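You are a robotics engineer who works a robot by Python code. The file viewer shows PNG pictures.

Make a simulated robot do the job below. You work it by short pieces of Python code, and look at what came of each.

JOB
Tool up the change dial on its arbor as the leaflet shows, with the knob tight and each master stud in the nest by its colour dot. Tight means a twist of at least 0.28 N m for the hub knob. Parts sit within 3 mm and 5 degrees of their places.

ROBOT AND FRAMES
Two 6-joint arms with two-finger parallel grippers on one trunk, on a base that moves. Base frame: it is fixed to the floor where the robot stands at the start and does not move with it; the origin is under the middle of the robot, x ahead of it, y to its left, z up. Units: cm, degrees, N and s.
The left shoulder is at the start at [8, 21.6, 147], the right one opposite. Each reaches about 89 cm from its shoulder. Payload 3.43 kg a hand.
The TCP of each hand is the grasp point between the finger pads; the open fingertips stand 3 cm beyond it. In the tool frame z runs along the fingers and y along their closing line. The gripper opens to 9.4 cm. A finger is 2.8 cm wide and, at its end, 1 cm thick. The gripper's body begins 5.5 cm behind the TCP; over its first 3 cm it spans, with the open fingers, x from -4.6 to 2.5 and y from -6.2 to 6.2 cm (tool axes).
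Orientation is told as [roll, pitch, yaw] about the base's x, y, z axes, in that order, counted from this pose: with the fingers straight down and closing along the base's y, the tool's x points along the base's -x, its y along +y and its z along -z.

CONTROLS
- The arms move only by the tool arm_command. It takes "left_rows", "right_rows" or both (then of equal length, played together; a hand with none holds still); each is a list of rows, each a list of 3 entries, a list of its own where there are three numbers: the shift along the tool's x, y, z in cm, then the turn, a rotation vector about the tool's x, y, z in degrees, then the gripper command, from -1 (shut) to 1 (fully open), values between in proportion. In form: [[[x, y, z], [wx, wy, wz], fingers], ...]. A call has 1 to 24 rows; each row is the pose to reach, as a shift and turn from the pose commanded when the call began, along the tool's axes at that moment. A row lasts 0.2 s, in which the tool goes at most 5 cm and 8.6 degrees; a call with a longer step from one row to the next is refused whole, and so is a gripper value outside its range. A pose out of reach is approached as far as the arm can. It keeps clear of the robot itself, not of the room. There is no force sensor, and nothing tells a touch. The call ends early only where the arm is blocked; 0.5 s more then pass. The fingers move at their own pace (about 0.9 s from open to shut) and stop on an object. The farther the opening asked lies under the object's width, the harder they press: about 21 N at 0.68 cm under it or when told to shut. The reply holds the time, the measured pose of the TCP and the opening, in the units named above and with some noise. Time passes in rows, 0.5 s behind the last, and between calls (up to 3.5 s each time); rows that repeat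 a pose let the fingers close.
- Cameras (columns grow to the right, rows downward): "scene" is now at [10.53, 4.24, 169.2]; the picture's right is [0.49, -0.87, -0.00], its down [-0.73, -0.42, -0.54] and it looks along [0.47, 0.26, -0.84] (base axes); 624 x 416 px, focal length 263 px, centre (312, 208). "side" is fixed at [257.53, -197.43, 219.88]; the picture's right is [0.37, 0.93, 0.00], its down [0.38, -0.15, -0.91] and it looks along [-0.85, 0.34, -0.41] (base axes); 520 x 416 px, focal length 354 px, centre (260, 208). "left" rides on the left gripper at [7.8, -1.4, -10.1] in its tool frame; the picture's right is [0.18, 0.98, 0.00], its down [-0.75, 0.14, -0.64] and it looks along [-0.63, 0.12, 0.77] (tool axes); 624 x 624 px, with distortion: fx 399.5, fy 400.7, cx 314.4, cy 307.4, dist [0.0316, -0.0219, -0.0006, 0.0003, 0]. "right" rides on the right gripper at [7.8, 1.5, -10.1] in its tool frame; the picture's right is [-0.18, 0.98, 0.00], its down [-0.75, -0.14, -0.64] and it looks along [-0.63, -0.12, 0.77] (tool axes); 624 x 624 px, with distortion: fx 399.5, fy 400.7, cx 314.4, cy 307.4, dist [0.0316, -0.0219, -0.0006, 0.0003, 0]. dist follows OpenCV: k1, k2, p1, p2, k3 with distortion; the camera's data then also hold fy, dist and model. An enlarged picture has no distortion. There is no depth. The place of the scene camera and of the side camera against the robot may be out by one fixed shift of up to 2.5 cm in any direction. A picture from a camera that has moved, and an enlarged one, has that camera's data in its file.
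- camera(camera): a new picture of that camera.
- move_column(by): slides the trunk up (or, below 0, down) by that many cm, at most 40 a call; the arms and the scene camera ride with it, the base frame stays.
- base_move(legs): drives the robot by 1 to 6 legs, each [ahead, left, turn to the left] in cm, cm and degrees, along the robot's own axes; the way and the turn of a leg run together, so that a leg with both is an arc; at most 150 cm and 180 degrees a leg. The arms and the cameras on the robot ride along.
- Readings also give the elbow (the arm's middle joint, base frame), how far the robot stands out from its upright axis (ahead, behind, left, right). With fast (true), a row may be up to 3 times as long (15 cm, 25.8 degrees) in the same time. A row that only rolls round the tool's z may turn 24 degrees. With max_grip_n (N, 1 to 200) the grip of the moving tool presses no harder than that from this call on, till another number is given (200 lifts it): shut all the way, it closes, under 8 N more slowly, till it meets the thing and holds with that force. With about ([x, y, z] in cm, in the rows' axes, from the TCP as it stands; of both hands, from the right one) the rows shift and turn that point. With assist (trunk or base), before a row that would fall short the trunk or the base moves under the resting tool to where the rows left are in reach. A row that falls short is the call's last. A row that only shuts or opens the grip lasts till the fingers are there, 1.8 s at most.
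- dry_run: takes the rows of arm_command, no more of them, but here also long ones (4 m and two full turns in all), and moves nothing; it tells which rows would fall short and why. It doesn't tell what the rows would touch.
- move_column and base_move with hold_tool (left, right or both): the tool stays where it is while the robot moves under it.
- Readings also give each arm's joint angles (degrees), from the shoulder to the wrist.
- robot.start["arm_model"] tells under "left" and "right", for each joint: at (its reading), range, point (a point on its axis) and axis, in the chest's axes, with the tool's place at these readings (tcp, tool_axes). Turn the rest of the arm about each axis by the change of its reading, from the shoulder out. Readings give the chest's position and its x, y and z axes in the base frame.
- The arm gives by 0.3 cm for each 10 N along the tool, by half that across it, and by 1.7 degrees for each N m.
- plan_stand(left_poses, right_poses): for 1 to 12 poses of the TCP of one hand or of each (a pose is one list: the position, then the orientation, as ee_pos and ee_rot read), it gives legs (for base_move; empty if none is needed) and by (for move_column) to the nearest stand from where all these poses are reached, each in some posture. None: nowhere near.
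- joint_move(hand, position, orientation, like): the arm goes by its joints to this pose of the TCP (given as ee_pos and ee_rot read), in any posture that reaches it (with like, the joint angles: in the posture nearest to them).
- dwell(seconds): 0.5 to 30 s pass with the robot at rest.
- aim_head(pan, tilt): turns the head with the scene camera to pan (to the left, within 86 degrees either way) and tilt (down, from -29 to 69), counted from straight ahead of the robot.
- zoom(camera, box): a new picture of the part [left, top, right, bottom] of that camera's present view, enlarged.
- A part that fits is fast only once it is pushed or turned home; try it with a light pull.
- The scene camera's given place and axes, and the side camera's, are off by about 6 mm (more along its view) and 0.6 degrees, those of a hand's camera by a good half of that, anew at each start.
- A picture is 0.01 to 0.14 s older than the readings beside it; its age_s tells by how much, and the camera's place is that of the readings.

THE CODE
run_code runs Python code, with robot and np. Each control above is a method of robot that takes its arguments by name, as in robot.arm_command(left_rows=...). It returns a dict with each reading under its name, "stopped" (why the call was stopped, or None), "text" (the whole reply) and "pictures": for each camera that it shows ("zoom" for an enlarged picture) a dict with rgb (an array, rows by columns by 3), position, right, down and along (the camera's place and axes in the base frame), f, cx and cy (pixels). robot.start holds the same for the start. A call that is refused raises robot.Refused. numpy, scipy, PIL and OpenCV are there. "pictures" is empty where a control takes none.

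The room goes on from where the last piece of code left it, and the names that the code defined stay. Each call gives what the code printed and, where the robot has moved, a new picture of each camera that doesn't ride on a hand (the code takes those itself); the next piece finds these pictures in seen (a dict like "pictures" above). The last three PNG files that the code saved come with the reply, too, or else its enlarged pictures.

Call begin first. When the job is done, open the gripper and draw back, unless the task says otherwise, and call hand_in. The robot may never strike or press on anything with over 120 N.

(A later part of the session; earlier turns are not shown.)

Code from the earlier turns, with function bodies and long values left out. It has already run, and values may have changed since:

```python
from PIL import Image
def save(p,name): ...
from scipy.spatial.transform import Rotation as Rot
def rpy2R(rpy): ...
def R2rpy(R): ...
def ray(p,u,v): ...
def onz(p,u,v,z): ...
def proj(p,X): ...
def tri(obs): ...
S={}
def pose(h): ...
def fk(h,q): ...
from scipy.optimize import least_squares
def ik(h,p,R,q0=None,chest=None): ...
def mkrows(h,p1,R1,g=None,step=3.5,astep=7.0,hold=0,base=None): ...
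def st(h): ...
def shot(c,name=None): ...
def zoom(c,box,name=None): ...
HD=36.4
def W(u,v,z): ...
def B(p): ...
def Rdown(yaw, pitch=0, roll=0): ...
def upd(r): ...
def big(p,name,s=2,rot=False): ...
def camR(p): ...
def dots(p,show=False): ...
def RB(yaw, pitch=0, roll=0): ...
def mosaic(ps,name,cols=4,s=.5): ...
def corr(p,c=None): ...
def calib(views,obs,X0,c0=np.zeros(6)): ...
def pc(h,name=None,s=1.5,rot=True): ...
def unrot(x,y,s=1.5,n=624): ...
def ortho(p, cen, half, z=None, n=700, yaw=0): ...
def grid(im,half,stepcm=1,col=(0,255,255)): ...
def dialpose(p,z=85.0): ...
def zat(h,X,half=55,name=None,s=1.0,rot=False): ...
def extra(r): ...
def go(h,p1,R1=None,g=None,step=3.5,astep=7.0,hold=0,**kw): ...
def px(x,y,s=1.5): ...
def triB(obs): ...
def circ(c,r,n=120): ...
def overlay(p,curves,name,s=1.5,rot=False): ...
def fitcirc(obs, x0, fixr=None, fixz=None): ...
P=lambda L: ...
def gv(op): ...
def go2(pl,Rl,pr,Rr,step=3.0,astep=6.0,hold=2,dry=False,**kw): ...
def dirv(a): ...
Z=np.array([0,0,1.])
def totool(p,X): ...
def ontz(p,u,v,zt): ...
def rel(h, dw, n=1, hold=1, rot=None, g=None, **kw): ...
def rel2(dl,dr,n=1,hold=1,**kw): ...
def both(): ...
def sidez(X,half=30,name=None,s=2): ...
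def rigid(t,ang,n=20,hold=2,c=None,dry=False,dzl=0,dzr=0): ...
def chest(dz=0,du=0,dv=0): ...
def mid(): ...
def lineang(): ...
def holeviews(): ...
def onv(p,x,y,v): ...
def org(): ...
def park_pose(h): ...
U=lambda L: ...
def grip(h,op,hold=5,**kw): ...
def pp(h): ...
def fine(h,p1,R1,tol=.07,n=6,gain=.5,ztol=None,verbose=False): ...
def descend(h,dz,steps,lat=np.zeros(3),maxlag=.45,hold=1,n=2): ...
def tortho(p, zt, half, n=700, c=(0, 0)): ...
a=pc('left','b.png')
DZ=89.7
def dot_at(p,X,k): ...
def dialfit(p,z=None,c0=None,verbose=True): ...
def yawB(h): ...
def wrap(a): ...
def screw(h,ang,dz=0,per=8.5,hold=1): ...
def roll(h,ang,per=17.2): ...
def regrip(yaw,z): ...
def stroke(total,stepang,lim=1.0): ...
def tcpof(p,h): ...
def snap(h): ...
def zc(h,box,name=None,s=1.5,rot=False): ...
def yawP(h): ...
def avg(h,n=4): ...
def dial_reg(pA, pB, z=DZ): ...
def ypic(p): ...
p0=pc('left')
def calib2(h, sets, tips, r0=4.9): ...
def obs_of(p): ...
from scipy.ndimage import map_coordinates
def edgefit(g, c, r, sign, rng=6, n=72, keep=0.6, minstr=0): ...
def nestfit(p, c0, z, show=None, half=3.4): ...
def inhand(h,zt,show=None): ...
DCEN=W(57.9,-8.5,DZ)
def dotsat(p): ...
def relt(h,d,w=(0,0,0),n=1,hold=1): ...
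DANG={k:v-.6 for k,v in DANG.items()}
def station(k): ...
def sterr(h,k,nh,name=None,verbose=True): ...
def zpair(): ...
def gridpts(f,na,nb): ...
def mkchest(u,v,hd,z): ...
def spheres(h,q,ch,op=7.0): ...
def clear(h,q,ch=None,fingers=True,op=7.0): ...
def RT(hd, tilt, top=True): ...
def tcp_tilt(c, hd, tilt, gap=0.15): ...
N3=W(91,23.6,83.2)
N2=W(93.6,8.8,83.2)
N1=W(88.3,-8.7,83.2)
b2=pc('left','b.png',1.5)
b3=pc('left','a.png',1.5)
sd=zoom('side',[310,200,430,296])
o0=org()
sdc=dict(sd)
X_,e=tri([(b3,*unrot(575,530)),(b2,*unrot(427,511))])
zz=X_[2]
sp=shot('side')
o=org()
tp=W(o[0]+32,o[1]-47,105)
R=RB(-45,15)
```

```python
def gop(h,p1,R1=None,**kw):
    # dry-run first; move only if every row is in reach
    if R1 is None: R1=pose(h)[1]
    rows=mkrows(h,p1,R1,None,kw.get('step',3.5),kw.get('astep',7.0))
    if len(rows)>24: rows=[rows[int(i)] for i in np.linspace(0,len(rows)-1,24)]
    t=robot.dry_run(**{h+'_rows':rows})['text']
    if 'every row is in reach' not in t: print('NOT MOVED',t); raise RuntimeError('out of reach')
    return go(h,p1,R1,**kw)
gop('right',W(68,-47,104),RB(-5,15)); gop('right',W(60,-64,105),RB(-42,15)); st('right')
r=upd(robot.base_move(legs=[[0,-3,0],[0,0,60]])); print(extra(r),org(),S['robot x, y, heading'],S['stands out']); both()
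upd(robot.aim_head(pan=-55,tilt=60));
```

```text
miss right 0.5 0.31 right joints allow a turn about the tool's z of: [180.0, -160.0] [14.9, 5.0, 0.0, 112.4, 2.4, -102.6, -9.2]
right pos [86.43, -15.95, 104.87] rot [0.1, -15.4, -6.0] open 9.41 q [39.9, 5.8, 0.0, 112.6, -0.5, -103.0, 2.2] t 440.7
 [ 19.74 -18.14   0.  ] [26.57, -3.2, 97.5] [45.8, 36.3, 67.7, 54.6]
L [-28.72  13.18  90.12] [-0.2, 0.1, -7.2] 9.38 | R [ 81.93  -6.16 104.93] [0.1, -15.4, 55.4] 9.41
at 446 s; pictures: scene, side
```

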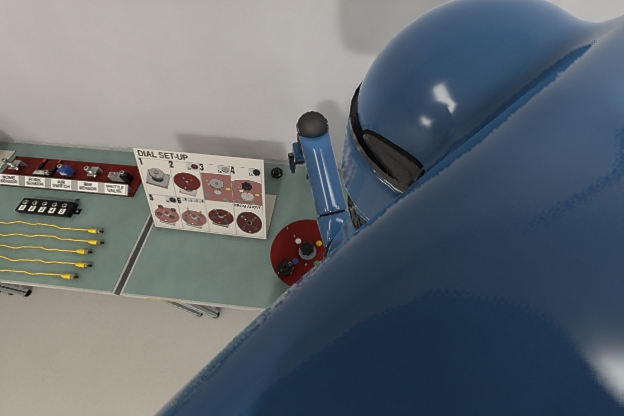

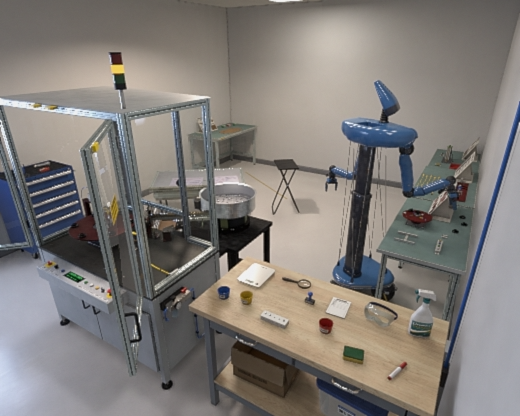

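```python
def hover(h,c,yaw,z,op=7.0,step=2.5):
    R=RB(yaw); tp=c*[1,1,0]+z*Z; q,ok=ik(h,tp,R); print('ik',q,ok,'clear',clear(h,q))
    gop(h,tp,R,g=gv(op),step=step,hold=2)
hover('right',N1,-53,93)
v=zat('right',N1,100,'b.png',1.2,True); r=nestfit(v,N1,83.2,'a.png')
```

```text
ik [ 45.72  19.62   0.    73.28  -0.   -92.89  68.59] True clear [ 7.87  6.36 16.   13.63  7.06]
nest [88.75 -8.83 83.2 ] dir -141.0 spacing 3.836 ring r 38 70 hole r 24 39
at 449 s; pictures: scene, side, b.png, a.png
```

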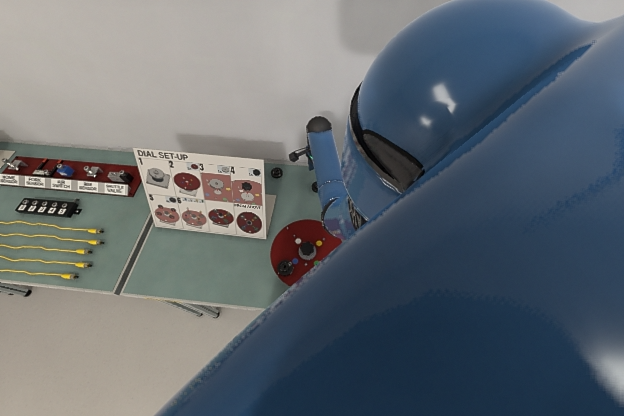

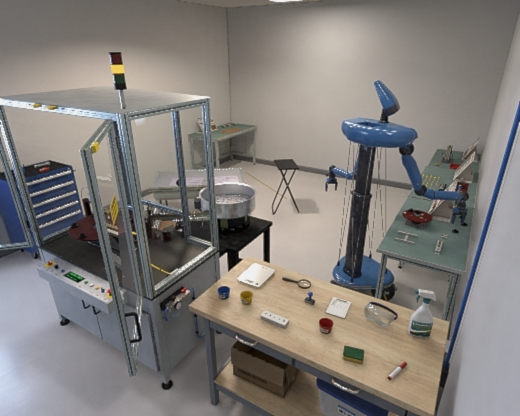

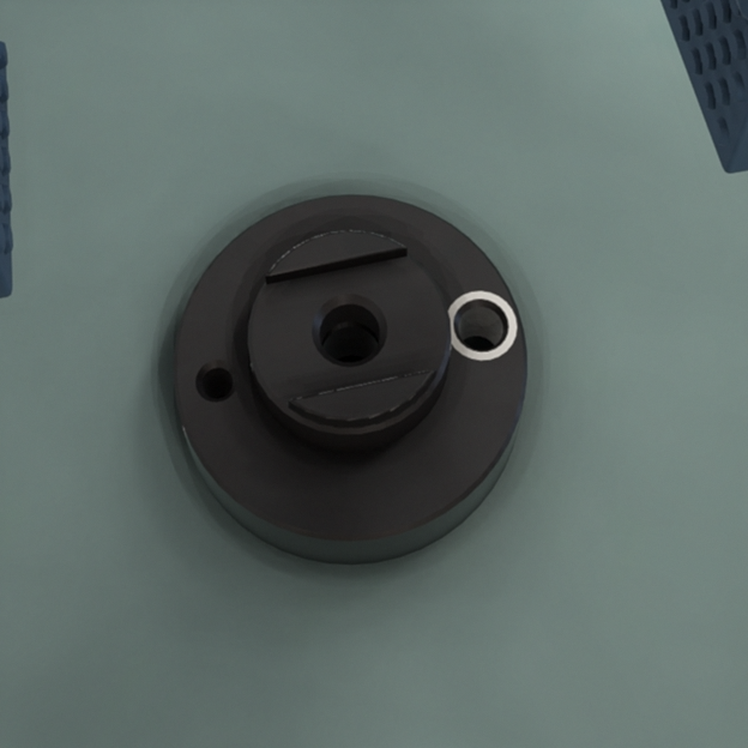

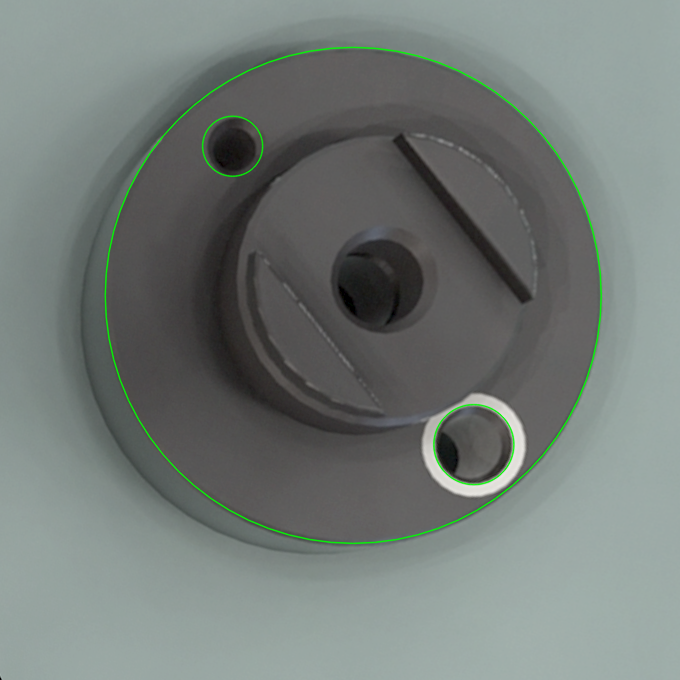

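```python
def seenest(h,c,z=83.2,name=None,half=115):
    v=zat(h,c,half); r=nestfit(v,c,z,name)
    if not(3.64<r[2]<3.98) or np.linalg.norm((r[0]-c)[:2])>.8:
        big(v['full'],'c.png',1.5,True); raise RuntimeError('nest not as expected')
    return v,r
def picknest(h,c,an,side=90):
    R=RB(an+side); gop(h,c*[1,1,0]+88.8*Z,R,g=gv(7.0),step=1.2,hold=2)
    v,r=seenest(h,c); c,an=r[0],r[1]; R=RB(an+side)
    e=c-v['tcp'][0]; e[2]=85.22-(v['tcp'][0][2]+pose(h)[0][2])/2
    rel(h,e,n=5,hold=2,rot=Z*wrap(an+side-ypic(v))); pp(h)
    v,r=seenest(h,c); t=totool(v,r[0]); print('before closing',t)
    if np.hypot(*t[:2])>.35: rel(h,(r[0]-v['tcp'][0])*[1,1,0]*.9,hold=2)
    grip(h,5.6,hold=1); grip(h,0,hold=4); pp(h)
    zg=(pose(h)[0][2]+snap(h)['tcp'][0][2]+v['tcp'][0][2])/3
    rel(h,3*Z,n=4); pp(h)
    return zg-83.2
zt1=picknest('right',r[0],r[1]); ih=inhand('right',zt1,'a.png')
```

```text
nest [88.66 -8.65 83.2 ] dir -140.9 spacing 3.812 ring r 38 64 hole r 23 41
right [88.52 -8.87 85.28] [ -0.1   0.  -50.9] 7.03
nest [88.73 -8.93 83.2 ] dir -141.0 spacing 3.823 ring r 39 72 hole r 21 55
before closing [-0.12  0.06  2.09]
right [88.55 -8.79 85.43] [ -0.2   0.  -50.9] 4.98
right [88.51 -8.9  88.35] [ -0.2   0.  -50.9] 4.98
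nest [ 0.19  0.02 -2.15] dir -90.2 spacing 3.88 ring r 38 71 hole r 23 33
in hand [-0.19  0.02  2.15] by size [-0.02  0.05  1.89] ring dir rel. to yaw -90.2
at 456 s; pictures: scene, side, a.png
```

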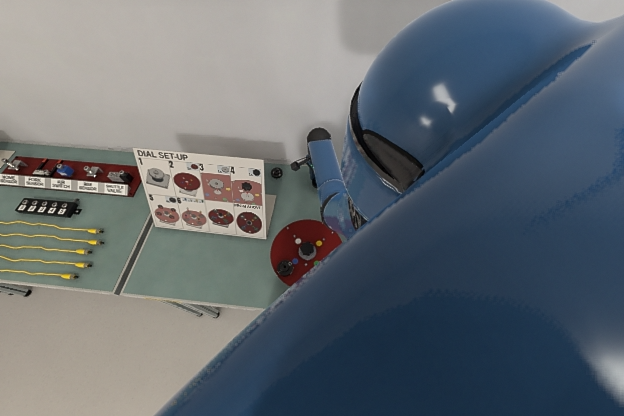

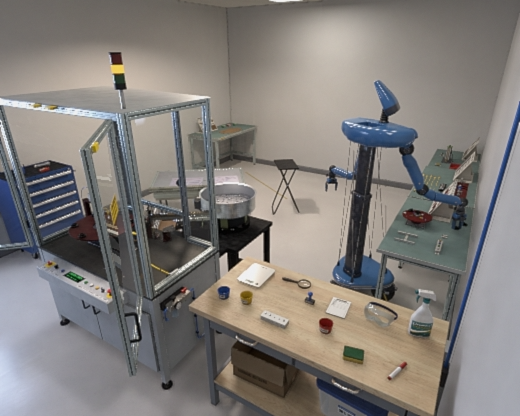

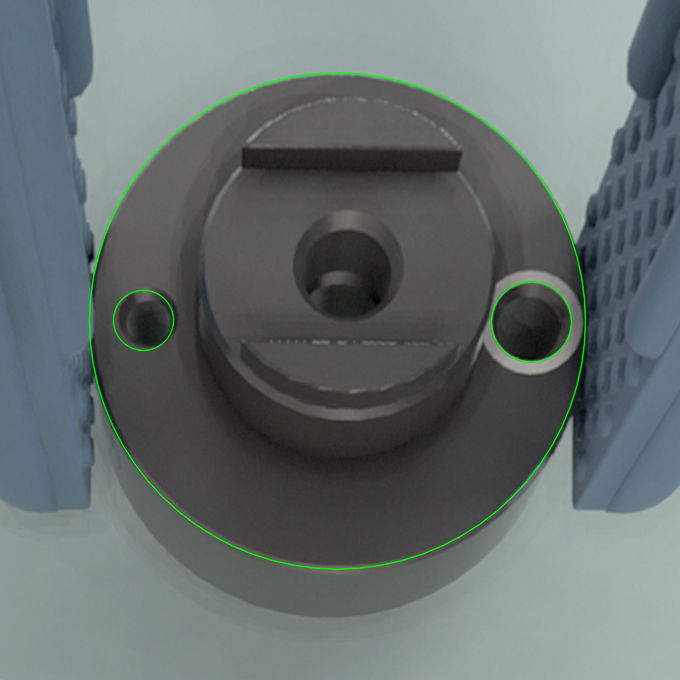

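```python
nh=np.array([-.08,0,2.02])
def tostation(h,k,side=90,off=3.0,via=True):
    yaw=wrap(DANG[k]+180+side); R=RB(yaw)
    if via: gop(h,pose(h)[0]*[1,1,0]+96*Z,pose(h)[1],step=2.5)
    tp=station(k)+off*dirv(yaw); tp[2]=96.3
    gop(h,tp,R,step=3); tp[2]=94.5; gop(h,tp,R,step=.8,hold=2); pp(h)
    v=zat(h,station(k)+.5*Z,85); df=dialfit(v['full'])
    pins=[df[2]+r_*dirv(DANG[k]+df[1])+.9*Z for r_ in(6.9,10.7)]
    overlay(v,[circ(pins[0],.17,24),circ(pins[1],.1,16)],'a.png',1.5,True); big(v['full'],'b.png',1.2,True)
    return v,df
v1,df=tostation('right','white')
```

```text
right [66.09 -4.57 94.35] [  0.1  -0.1 -45. ] 4.98
dial [58.04 -8.42 89.7 ] scale 0.992 rot -0.01 pnp [58.02 -8.51 89.58] [('white', np.float64(0.91), 259), ('blue', np.float64(0.82), 173), ('yellow', np.float64(0.91), 224)]
at 461 s; pictures: scene, side, a.png, b.png
```

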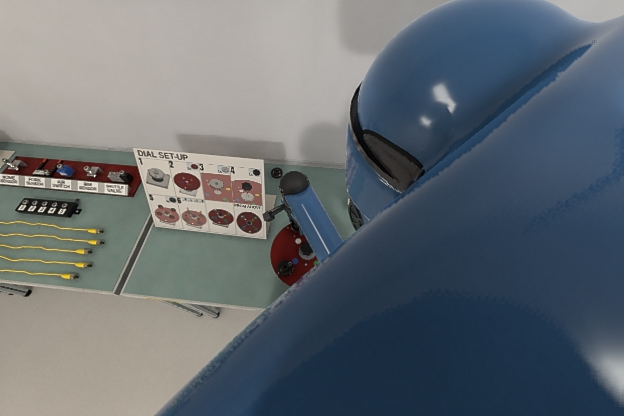

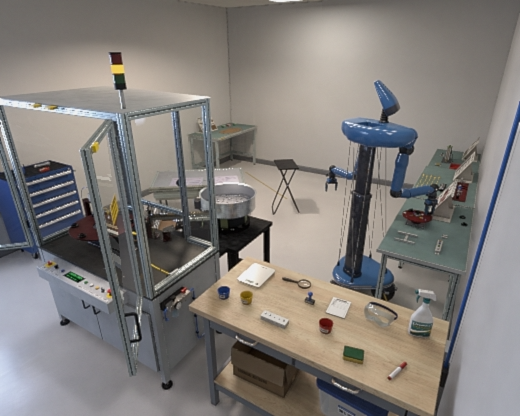

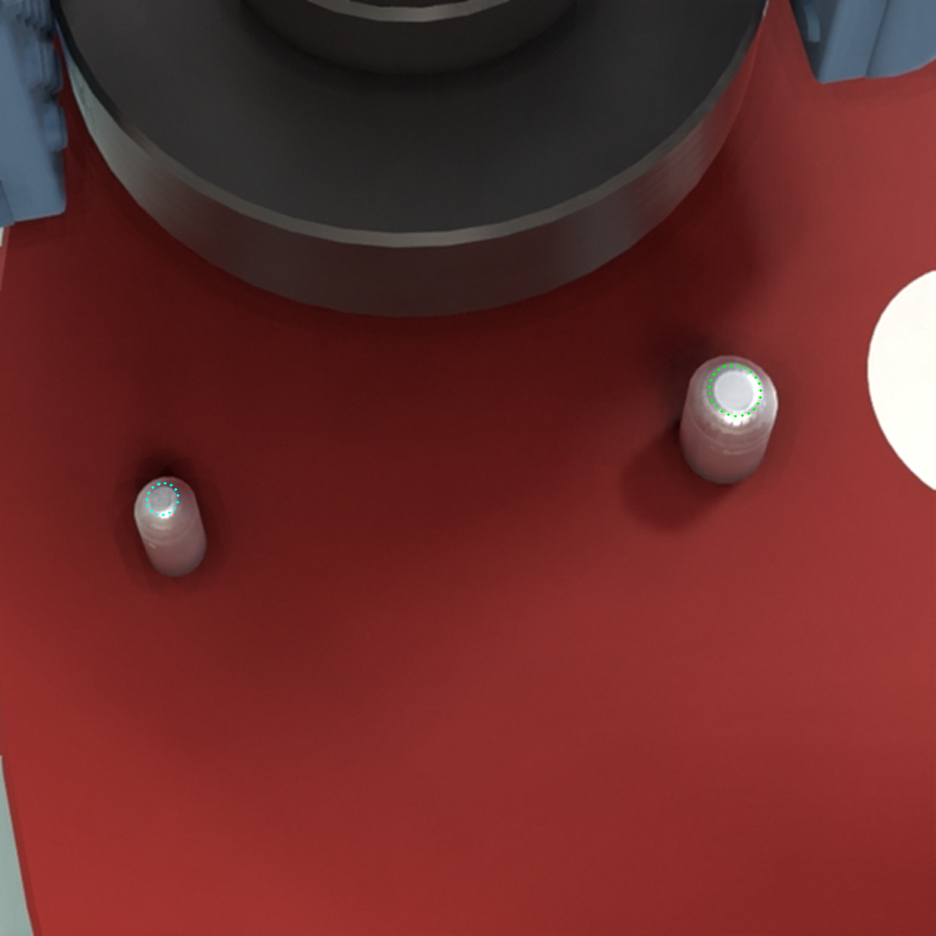

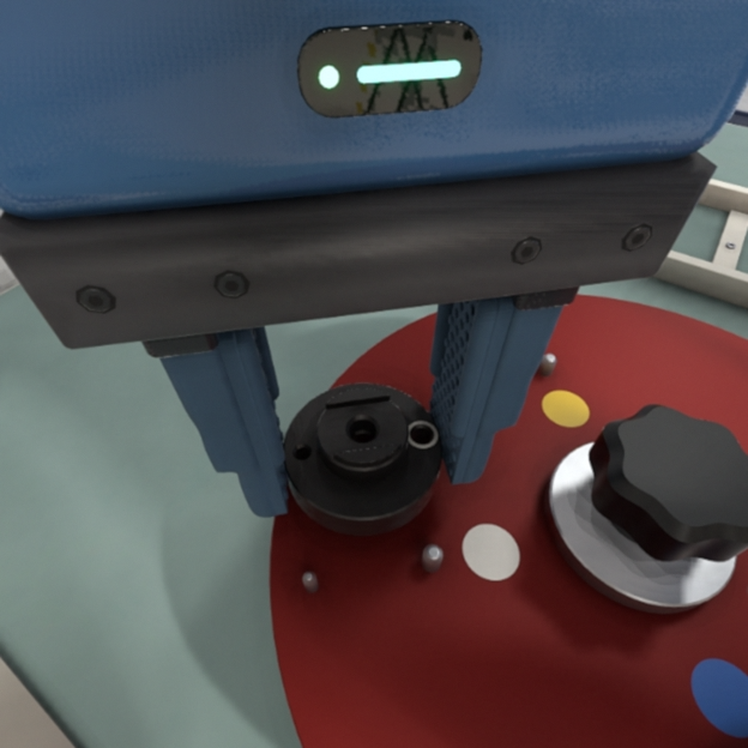

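```python
def seatnest(h,k,nh,v1,df,ringrel=-90.0):
    s=df[2]+8.8*dirv(DANG[k]+df[1])+.9*Z; e=totool(v1['full'],s)-nh
    dyaw=wrap(DANG[k]+df[1]+180-(ypic(v1['full'])+ringrel))
    relt(h,[e[0],e[1],e[2]-1.2-.4],[0,0,-dyaw],n=4,hold=2)
    for i in range(5):
        e,e0,p=sterr(h,k,nh); e=.7*e+.3*e0
        if np.hypot(*e[:2])<.06: break
        relt(h,[e[0]*.85,e[1]*.85,0])
    lag=descend(h,e[2]-.3+.2,5,maxlag=.4)
    e,e0,p=sterr(h,k,nh); zc(h,[190,140,440,390],'a.png',1.5,True)
    return e
e=seatnest('right','white',nh,v1,df,-90.1)
```

```text
Traceback (most recent call last):
  File "code98", line 13, in <module>
    e=seatnest('right','white',nh,v1,df,-90.1)
  File "code98", line 7, in seatnest
    e,e0,p=sterr(h,k,nh); e=.7*e+.3*e0
           ~~~~~^^^^^^^^
  File "code84", line 5, in sterr
    p=pc(h,name); c,rot,c2=dialfit(p,verbose=verbose)
                  ^^^^^^^^
TypeError: cannot unpack non-iterable NoneType object
at 462 s; pictures: scene, side
```

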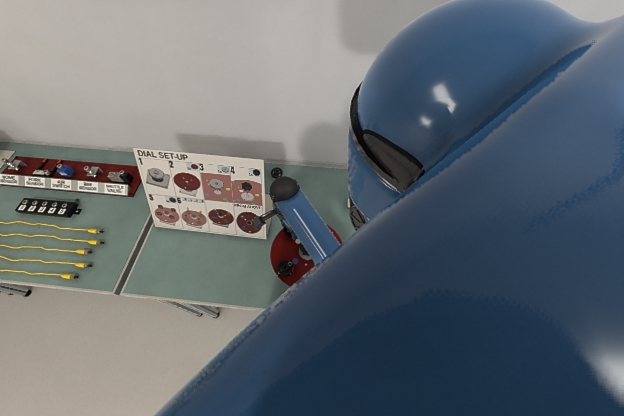

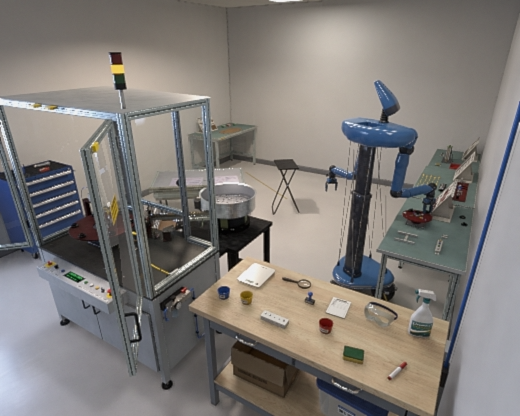

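```python
pp('right'); f2=pc('right','a.png'); Image.fromarray(ortho(f2,DCEN,13,n=900)).save('b.png')
```

```text
right [64.23 -2.35 94.09] [  0.1  -0.1 -45. ] 4.98
at 462 s; pictures: a.png, b.png
```

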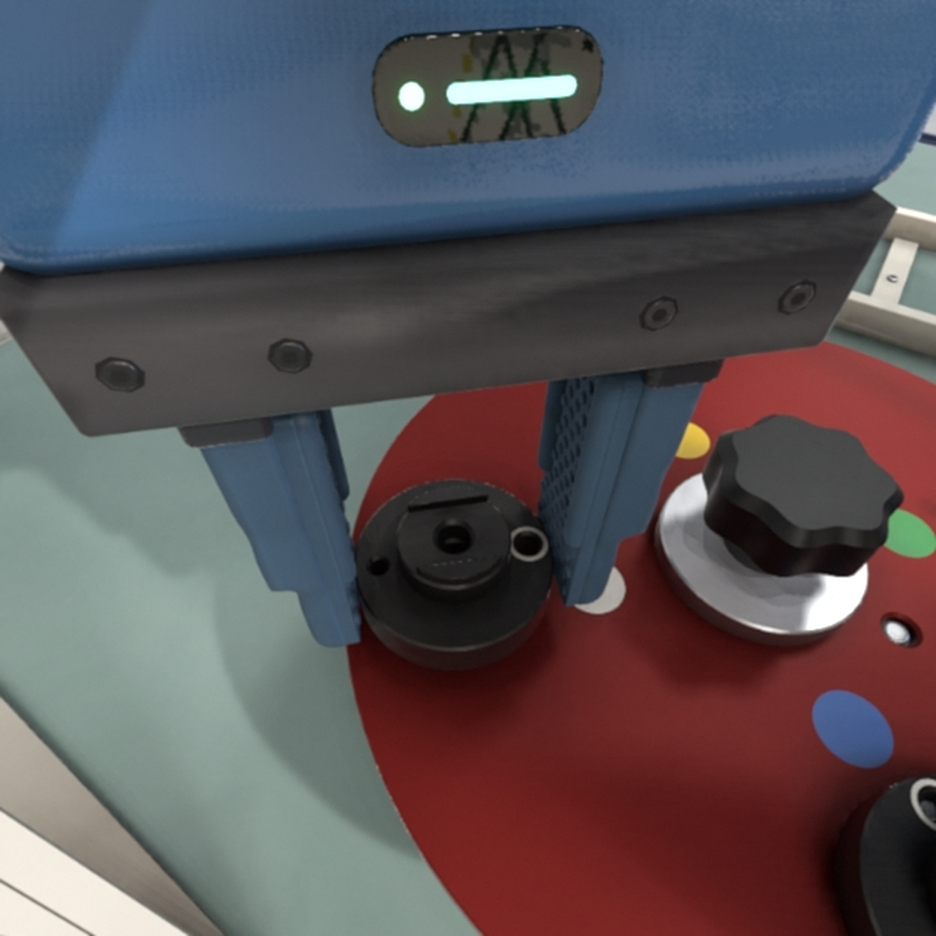

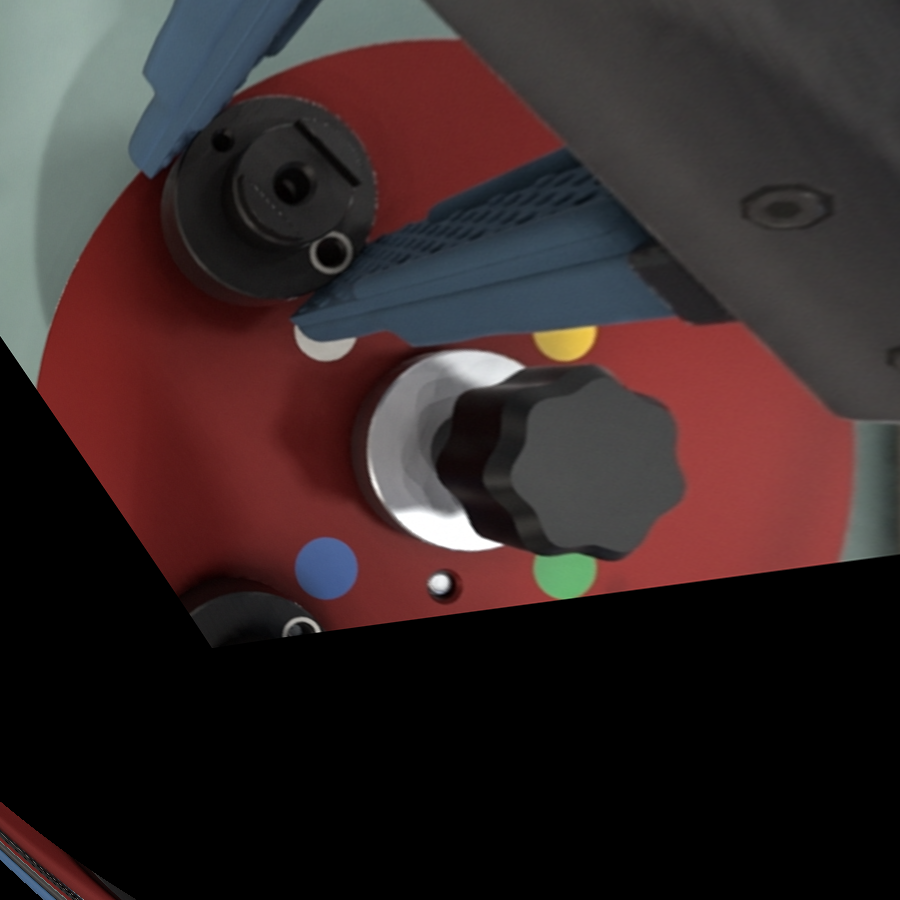

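```python
RIM=[11.9]
def iscol(c,k):
    r,g,b=c[...,0],c[...,1],c[...,2]; s=r+g+b+1
    if k=='red': return (r/s>.5)&(s>45)
    if k=='white': return (g/s>.29)&(b/s>.26)&(r/s>.31)&(s>270)
    if k=='yellow': return (g/s>.33)&(b/s<.22)&(s>120)
    if k=='blue': return (b/s>.44)&(s>90)&(g/b<.7)
    if k=='green': return (g/s>.43)&(s>60)
    if k=='table': return (g/s>.345)&(g/s<.42)&(b/s<.37)&(r/s>.24)&(s>130)
def dialfit(p,z=None,c0=None,verbose=True,freeR=False):
    f=p['rgb'].astype(np.float32); c=(DCEN if c0 is None else c0).copy(); c[2]=DZ
    x=np.array([c[0],c[1],DZ,0.,RIM[0]])
    H_,W_=f.shape[:2]
    for it,rng in enumerate((.6,.25,.15)):
        obs=[]
        for k in list(DANG)+['rim']:
            n=160 if k=='rim' else 40; an=np.linspace(0,2*np.pi,n,endpoint=False); nr=np.stack([np.cos(an),np.sin(an),0*an],1)
            cc=x[:3]+(0 if k=='rim' else 4.9*dirv(DANG[k]+x[3])); r0=x[4] if k=='rim' else .9
            t=np.linspace(-rng-.12,rng+.12,int((2*rng+.24)/.01)+1)
            P_=cc+nr[:,None,:]*(r0+t)[None,:,None]
            dep=(P_.reshape(-1,3)-np.array(p['position']))@np.array(p['along'])
            uv=proj(p,P_.reshape(-1,3)).reshape(n,len(t),2); dep=dep.reshape(n,len(t))
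            ins=((uv[...,0]>2)&(uv[...,0]<W_-3)&(uv[...,1]>2)&(uv[...,1]<H_-3)&(dep>8)).all(1)
            col=np.stack([map_coordinates(f[...,j],[uv[...,1],uv[...,0]],order=1,mode='nearest') for j in range(3)],-1)
            a_,b_=('red','table') if k=='rim' else (k,'red')
            A_,B_=iscol(col,a_),iscol(col,b_)
            for i in np.nonzero(ins)[0]:
                m=12; cand=np.nonzero(A_[i,:-2*m]&B_[i,2*m:])[0]
                if len(cand)<3: continue
                j=int(np.median(cand)); ca,cb=col[i,j],col[i,j+2*m]; d=cb-ca
                w=np.clip((col[i,j:j+2*m+1]-ca)@d/(d@d),0,1); te=t[j]+.01*((1-w).sum()-.5)
                obs.append((k,proj(p,cc+nr[i]*(r0+te))[0]))
        ks=[o[0] for o in obs]
        if len(obs)<25: return None
        D_=np.array([ray(p,*o[1])[1] for o in obs]); o=np.array(p['position'])
        isr=np.array([k=='rim' for k in ks]); ang=np.array([0 if k=='rim' else DANG[k] for k in ks])
        def res(y):
            Q=o+D_*((y[2]-o[2])/D_[:,2])[:,None]; a=np.radians(ang+y[3]+HD)
            cc=y[:2]+np.where(isr,0,4.9)[:,None]*np.stack([np.cos(a),np.sin(a)],1)
            return np.r_[(np.linalg.norm(Q[:,:2]-cc,axis=1)-np.where(isr,y[4],.9+y[5]))*np.where(isr,.6,1),(y[2]-DZ)*.1,y[3]*.02,(y[4]-RIM[0])*(0.01 if freeR else 3),y[5]*1.0]
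        s=least_squares(res,np.r_[x,0],loss='soft_l1',f_scale=.02); x=s.x[:5]
    c2=x[:3].copy(); cpl=o+(c2-o)*(DZ-o[2])/(c2[2]-o[2])
    if verbose: print('dial',B(c2),'rot',round(x[3],2),'R',round(x[4],3),'mad',round(float(np.median(np.abs(s.fun))),3),{k:ks.count(k) for k in set(ks)})
    return c2,x[3],c2
for p_ in (v1['full'],corr(p0),corr(a),f2): dialfit(p_,freeR=True)
```

```text
dial [58.01 -8.51 89.57] rot 0.04 R 11.943 mad 0.003 {'yellow': 40, 'rim': 26, 'blue': 22, 'white': 40}
dial [57.93 -8.5  89.68] rot -0.08 R 11.937 mad 0.005 {'yellow': 40, 'rim': 48, 'green': 40, 'white': 35, 'blue': 40}
dial [57.78 -8.47 89.53] rot -0.09 R 11.929 mad 0.005 {'yellow': 40, 'rim': 51, 'green': 30, 'white': 34}
dial [57.91 -8.45 89.6 ] rot 0.06 R 11.978 mad 0.005 {'yellow': 19, 'rim': 26, 'green': 5, 'white': 19, 'blue': 40}
at 462 s; pictures: none, as the robot has not moved
```

```python
RIM[0]=11.94; DZ=89.63; DCEN=W(57.92,-8.48,DZ)
def sterr(h,k,nh,name=None,verbose=False,up=.9):
    p=pc(h,name); c,rot,c2=dialfit(p,verbose=verbose)
    e=totool(p,c2+8.8*dirv(DANG[k]+rot)+up*Z)-nh
    print('  err',e,'yaw',round(ypic(p)-rot,2),'dial z',round(c2[2],2)); return e,e,p
def finishnest(h,k,nh):
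    for i in range(6):
        e,e0,p=sterr(h,k,nh)
        if np.hypot(*e[:2])<.06: break
        relt(h,[e[0]*.85,e[1]*.85,0])
    lag=descend(h,e[2]-.3+.2,5,maxlag=.4)
    e,e0,p=sterr(h,k,nh); zc(h,[190,140,440,390],'a.png',1.5,True)
    return e
e=finishnest('right','white',nh)
```

```text
err [ 0.15 -0.08  1.58] yaw -45.25 dial z 89.62
  err [ 0.   -0.08  1.59] yaw -45.24 dial z 89.52
  err [0.02 0.04 1.57] yaw -45.19 dial z 89.63
   [64.26 -2.23 93.78] lag -0.09 [  0.1  -0.1 -45. ] 4.98
   [64.19 -2.3  93.63] lag 0.06 [  0.1   0.  -45. ] 4.98
   [64.1  -2.21 93.61] lag 0.33 [  0.3  -0.1 -44.8] 4.98
   [64.08 -2.29 93.07] lag 0.09 [  0.    0.  -44.9] 4.98
   [64.18 -2.24 92.8 ] lag 0.11 [ -0.1   0.  -44.9] 4.98
  err [-0.06 -0.01  0.34] yaw -44.97 dial z 89.6
at 467 s; pictures: scene, side, a.png
```

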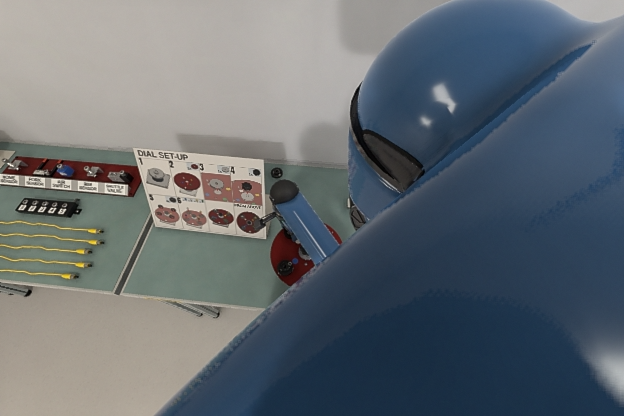

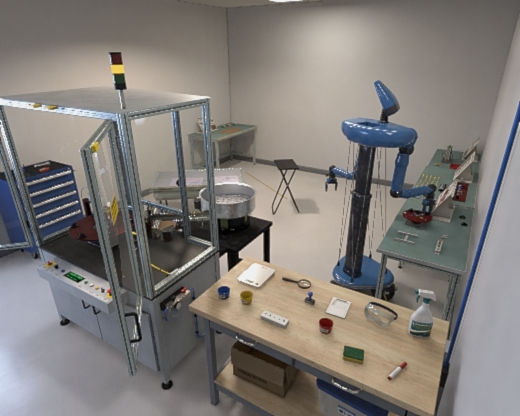

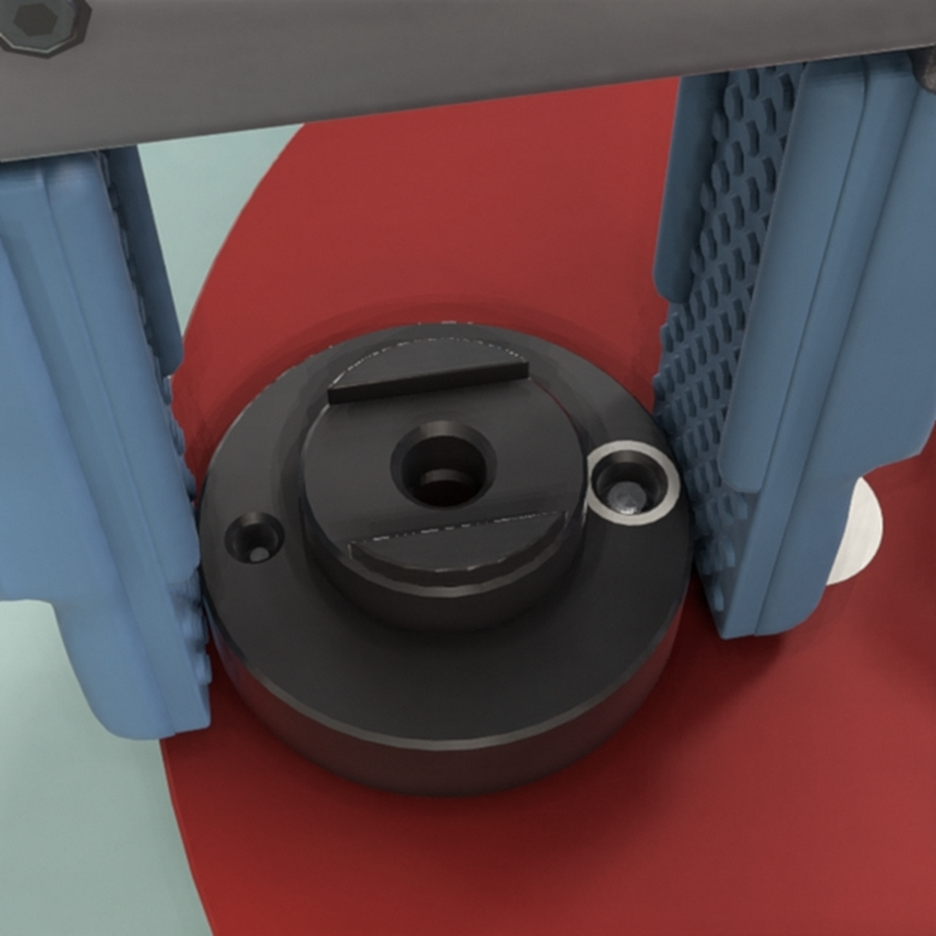

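```python
def release(h,k):
    rel(h,-.4*Z,n=3,hold=2); sterr(h,k,nh); rel(h,.4*Z,n=2,hold=1); grip(h,6.2,hold=3); rel(h,5*Z,n=6,hold=1); pp(h)
    v=zat(h,station(k)+Z,100); df=dialfit(v['full']); r=nestfit(v,station(k),df[2][2]+1.2,'a.png'); print('off station',B(r[0]-df[2]-8.8*dirv(DANG[k]+df[1])))
release('right','white')
for dz in(0,-4,-8,-11):
    ch=chest(dz)
    for nm,c,th,tl in[('n2',N2,90,0),('n2',N2,60,15),('n2',N2,45,25),('n2',N2,75,25),('n3',N3,90,45),('n3',N3,90,50),('n3',N3,100,48),('n3',N3,80,50)]:
        for top in((False,True) if nm=='n3' else (False,)):
            R=RT(th,tl,top); p=tcp_tilt(c,th,tl)
            q,ok=ik('right',p,R,q0=[30,40,0,40,40,-60,100 if top else -70],chest=ch)
            if ok: print(dz,nm,th,tl,top,np.round(q),np.round(clear('right',q,ch),1))
```

```text
err [-0.06 -0.02  0.31] yaw -45.11 dial z 89.57
right [64.16 -2.38 97.75] [  0.4  -0.1 -45. ] 6.17
dial [57.95 -8.5  89.63] rot 0.13 R 11.951 mad 0.005 {'rim': 37, 'blue': 40, 'green': 13, 'white': 40}
nest [64.18 -2.23 90.83] dir -134.8 spacing 3.834 ring r 38 72 hole r 24 36
off station [0.02 0.04 1.2 ]
0 n2 45 25 False [ 33.  36.   0.  29.  11. -41. -23.] [3.5 3.7 7.4 8.6 1.7]
-4 n2 60 15 False [ 33.  42.   0.  26.   9. -56. -36.] [3.4 1.5 8.1 8.2 1. ]
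-4 n2 45 25 False [ 33.  29.   0.  48.   9. -53. -20.] [3.8 3.7 7.4 8.6 1.7]
-4 n2 75 25 False [ 37.  37.   0.  34.  23. -57. -61.] [6.7 1.3 7.4 8.3 0.9]
-8 n2 60 15 False [ 33.  37.   0.  45.   8. -69. -34.] [3.5 1.5 8.1 8.2 1. ]
-8 n2 45 25 False [ 33.  27.   0.  59.   8. -62. -19.] [4.  3.7 7.4 8.6 1.7]
-8 n2 75 25 False [ 37.  33.   0.  50.  21. -67. -56.] [7.  1.3 7.4 8.3 0.9]
-8 n3 80 50 False [ 29.  43.   0.  20.  60. -41. -88.] [1.8 4.2 1.2 4.6 3.6]
-8 n3 80 50 True [ 30.  43.   0.  20.  60. -41.  92.] [1.8 4.2 3.3 4.6 3.6]
-11 n2 90 0 False [ 30.  51.   0.  23.   0. -74. -58.] [0.7 0.3 8.2 8.2 0.9]
-11 n2 60 15 False [ 33.  35.   0.  53.   8. -76. -33.] [3.8 1.5 8.1 8.2 1. ]
-11 n2 45 25 False [ 33.  26.   0.  66.   8. -68. -18.] [4.2 3.7 7.4 8.6 1.7]
-11 n2 75 25 False [ 37.  31.   0.  58.  20. -73. -54.] [7.2 1.3 7.4 8.3 0.9]
-11 n3 90 45 False [ 30.  47.   0.  21.  50. -52. -85.] [1.7 2.9 2.5 5.1 3.5]
-11 n3 90 45 True [ 30.  47.   0.  21.  50. -52.  95.] [1.8 2.9 4.1 5.1 3.5]
-11 n3 90 50 False [ 31.  49.   0.  12.  60. -50. -96.] [2.8 2.9 1.2 4.8 3.5]
-11 n3 90 50 True [ 31.  49.   0.  12.  60. -50.  84.] [2.8 2.9 3.3 4.8 3.5]
-11 n3 80 50 False [ 29.  35.   0.  40.  49. -49. -73.] [2.4 4.2 1.2 4.6 3.6]
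-11 n3 80 50 True [ 29.  35.   0.  40.  49. -49. 107.] [2.4 4.2 3.3 4.6 3.6]
at 472 s; pictures: scene, side, a.png
```

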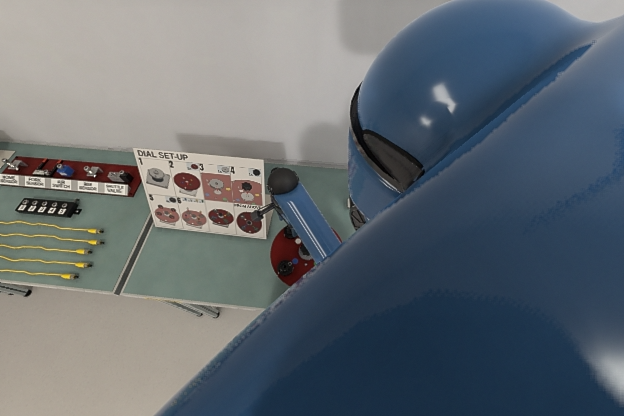

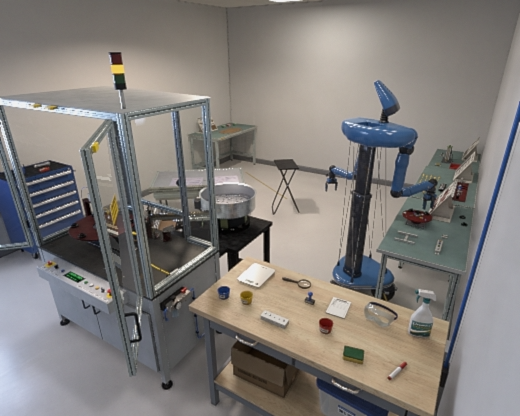

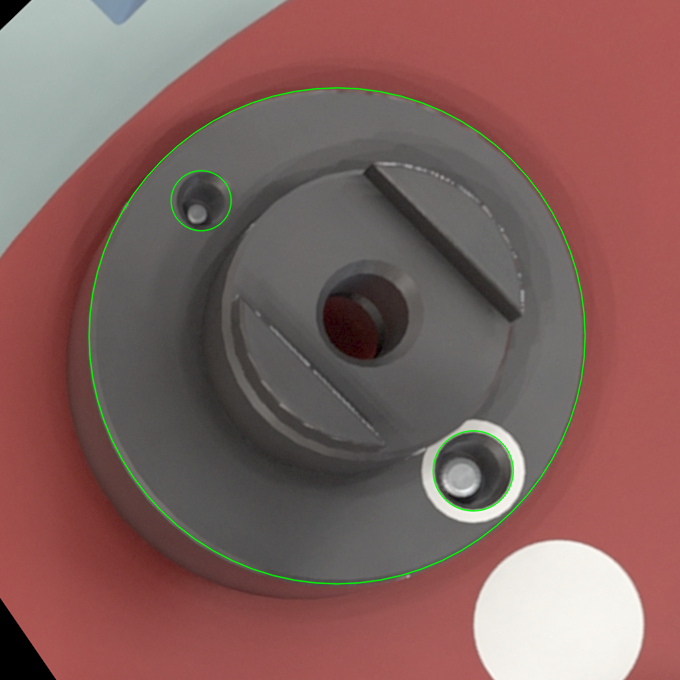

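```python
def pathclear(h,p1,R1,ch=None,n=8,op=7.0):
    p0,R0_=pose(h); q=np.array(S[h+'_joint angles']); w=Rot.from_matrix(R0_.T@R1).as_rotvec(); out=[]
    for s in np.linspace(0,1,n+1)[1:]:
        q,ok=ik(h,p0+(p1-p0)*s,R0_@Rot.from_rotvec(w*s).as_matrix(),q0=q,chest=ch); out.append(clear(h,q,ch,op=op))
    m=np.min(out,0); print('  path clearance',np.round(m,1),'end q',np.round(q),ok); return m
def gos(h,p1,R1,minc=1.0,**kw):
    m=pathclear(h,p1,R1)
    if min(m[:3])<minc or m[4]<.5: raise RuntimeError('too close')
    return gop(h,p1,R1,**kw)
gos('right',W(80,-10,99),RB(-45),g=gv(7.0))
gos('right',W(86,-6,97),RT(55,25),hold=1)
r=upd(robot.move_column(by=-7,hold_tool='right')); print(extra(r),B(S['chest position'])); both()
gos('right',tcp_tilt(N2,55,25)+W(-3,-4,7),RT(55,25),hold=2)
f=pc('right','b.png'); v=zat('right',N2,100); r=nestfit(v,N2,83.2,'a.png')
```

```text
path clearance [ 8.3 15.  20.9  2.7 15.8] end q [  44.    7.    0.  102.   -0. -109.   62.] True
  path clearance [ 7.1  8.9 18.1  7.6  8.9] end q [ 49.   6.   0.  95.  17. -83. 138.] True
 [ 19.81 -18.17 141.54]
L [-28.51  13.16  83.06] [-0.2, 0.1, -7.3] 9.38 | R [85.94 -5.88 97.13] [0.1, 24.9, -88.2] 6.96
  path clearance [ 6.3  4.3 13.5  9.3  4.3] end q [ 37.  19.   0.  82.  13. -80. 149.] True
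nest [93.86  8.95 83.2 ] dir -138.5 spacing 3.737 ring r 38 72 hole r 16 42
at 479 s; pictures: scene, side, b.png, a.png
```

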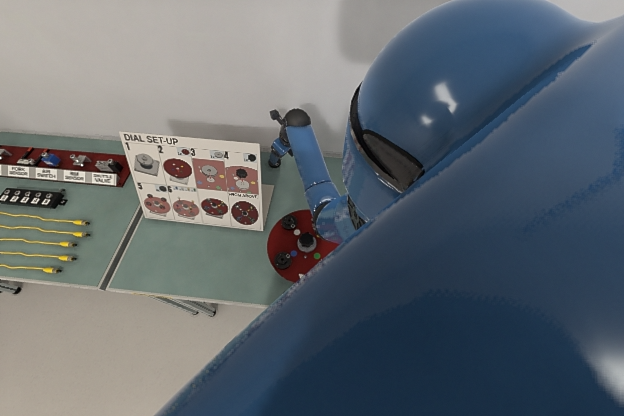

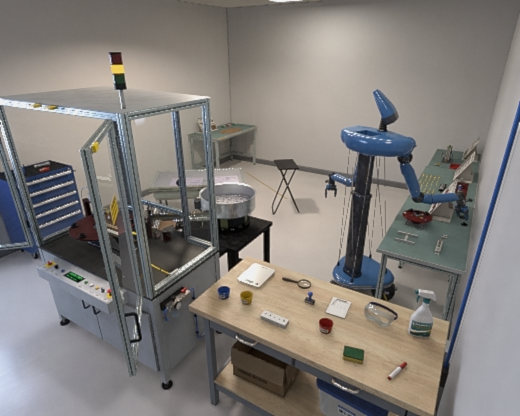

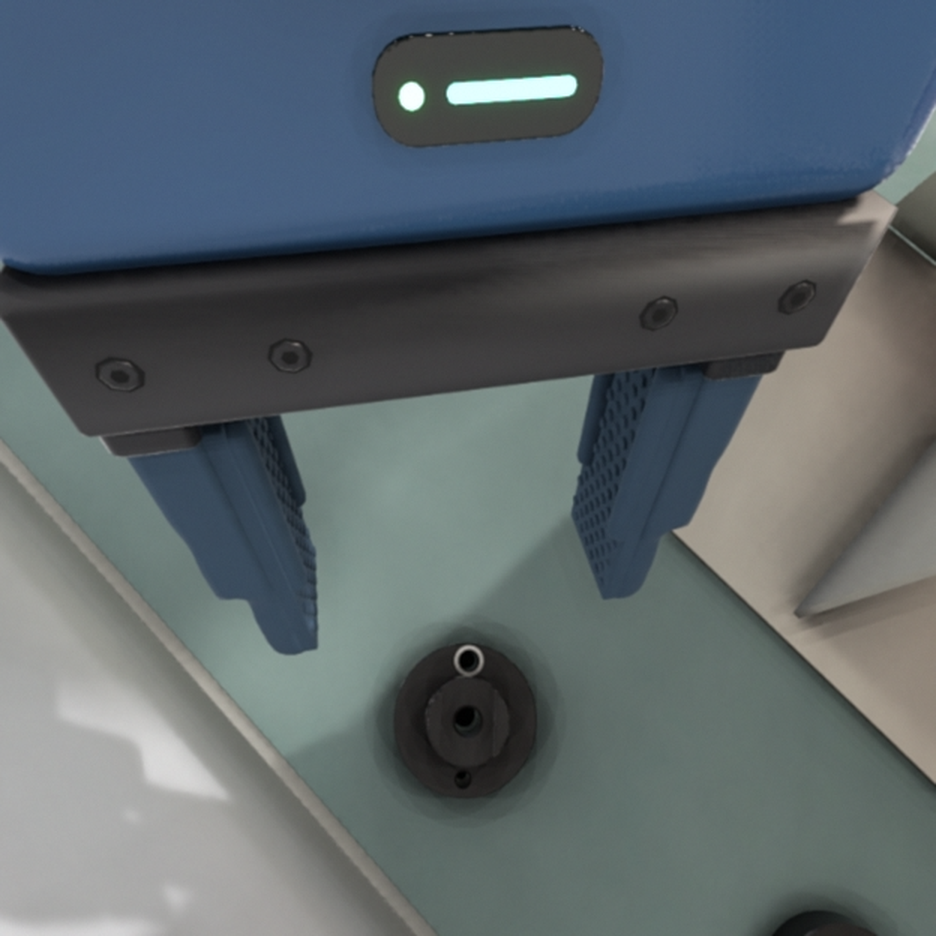

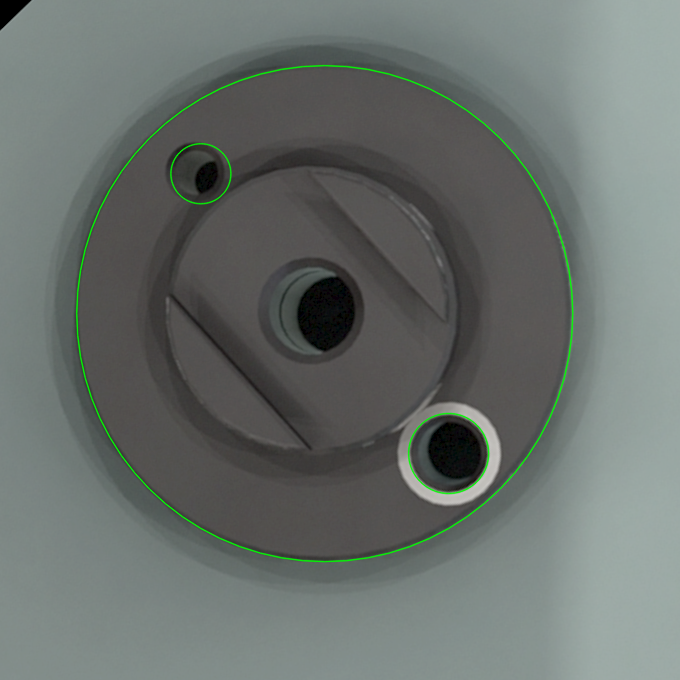

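```python
for nm,uv,z in[('mat edge',(300,772),82),('frame edge',(290,785),82),('gusset',(797,615),82.2),('easel base',(800,655),82),('n3 edge',(822,912),82.6)]: print(nm,B(onz(f,*unrot(*uv),z)))
def tiltpick(h,c,th,tl,back,name='a.png',hov=(3.0,)):
    R=RT(th,tl); tp=lambda c: tcp_tilt(c,th,tl,.2)-back*dirv(th)
    for hz in hov:
        gos(h,tp(c)+hz*Z,R,step=1.5,hold=2); v,r=seenest(h,c,half=125); c=r[0]
    e=tp(c)-v['tcp'][0]; e[2]=tp(c)[2]-(v['tcp'][0][2]+pose(h)[0][2])/2
    pathclear(h,tp(c),R,n=2); rel(h,e,n=5,hold=2); pp(h)
    v,r=seenest(h,c,name=name,half=135); print('left to go',B(tp(r[0])-v['tcp'][0])); big(v['full'],'b.png',1.5,True)
    return r[0],tp(r[0])-v['tcp'][0]
N2=r[0]; N2,e=tiltpick('right',N2,55,25,.35)
```

```text
mat edge [99.21  6.27 82.  ]
frame edge [99.71  6.33 82.  ]
gusset [82.05 15.7  82.2 ]
easel base [83.1  16.77 82.  ]
n3 edge [89.61 22.02 82.6 ]
  path clearance [4.8 1.2 9.6 8.9 1.3] end q [ 35.  28.   0.  61.  13. -67. 149.] True
nest [93.8   9.09 83.2 ] dir -138.6 spacing 3.863 ring r 38 60 hole r 21 37
  path clearance [4.8 1.3 6.6 8.3 1.3] end q [ 35.  29.   0.  54.  13. -61. 147.] True
right [93.48  8.39 85.39] [  -0.4   25.3 -125.3] 6.96
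nest [93.98  9.   83.2 ] dir -139.1 spacing 3.808 ring r 38 59 hole r 20 44
left to go [0.   0.12 0.2 ]
at 482 s; pictures: scene, side, a.png, b.png
```

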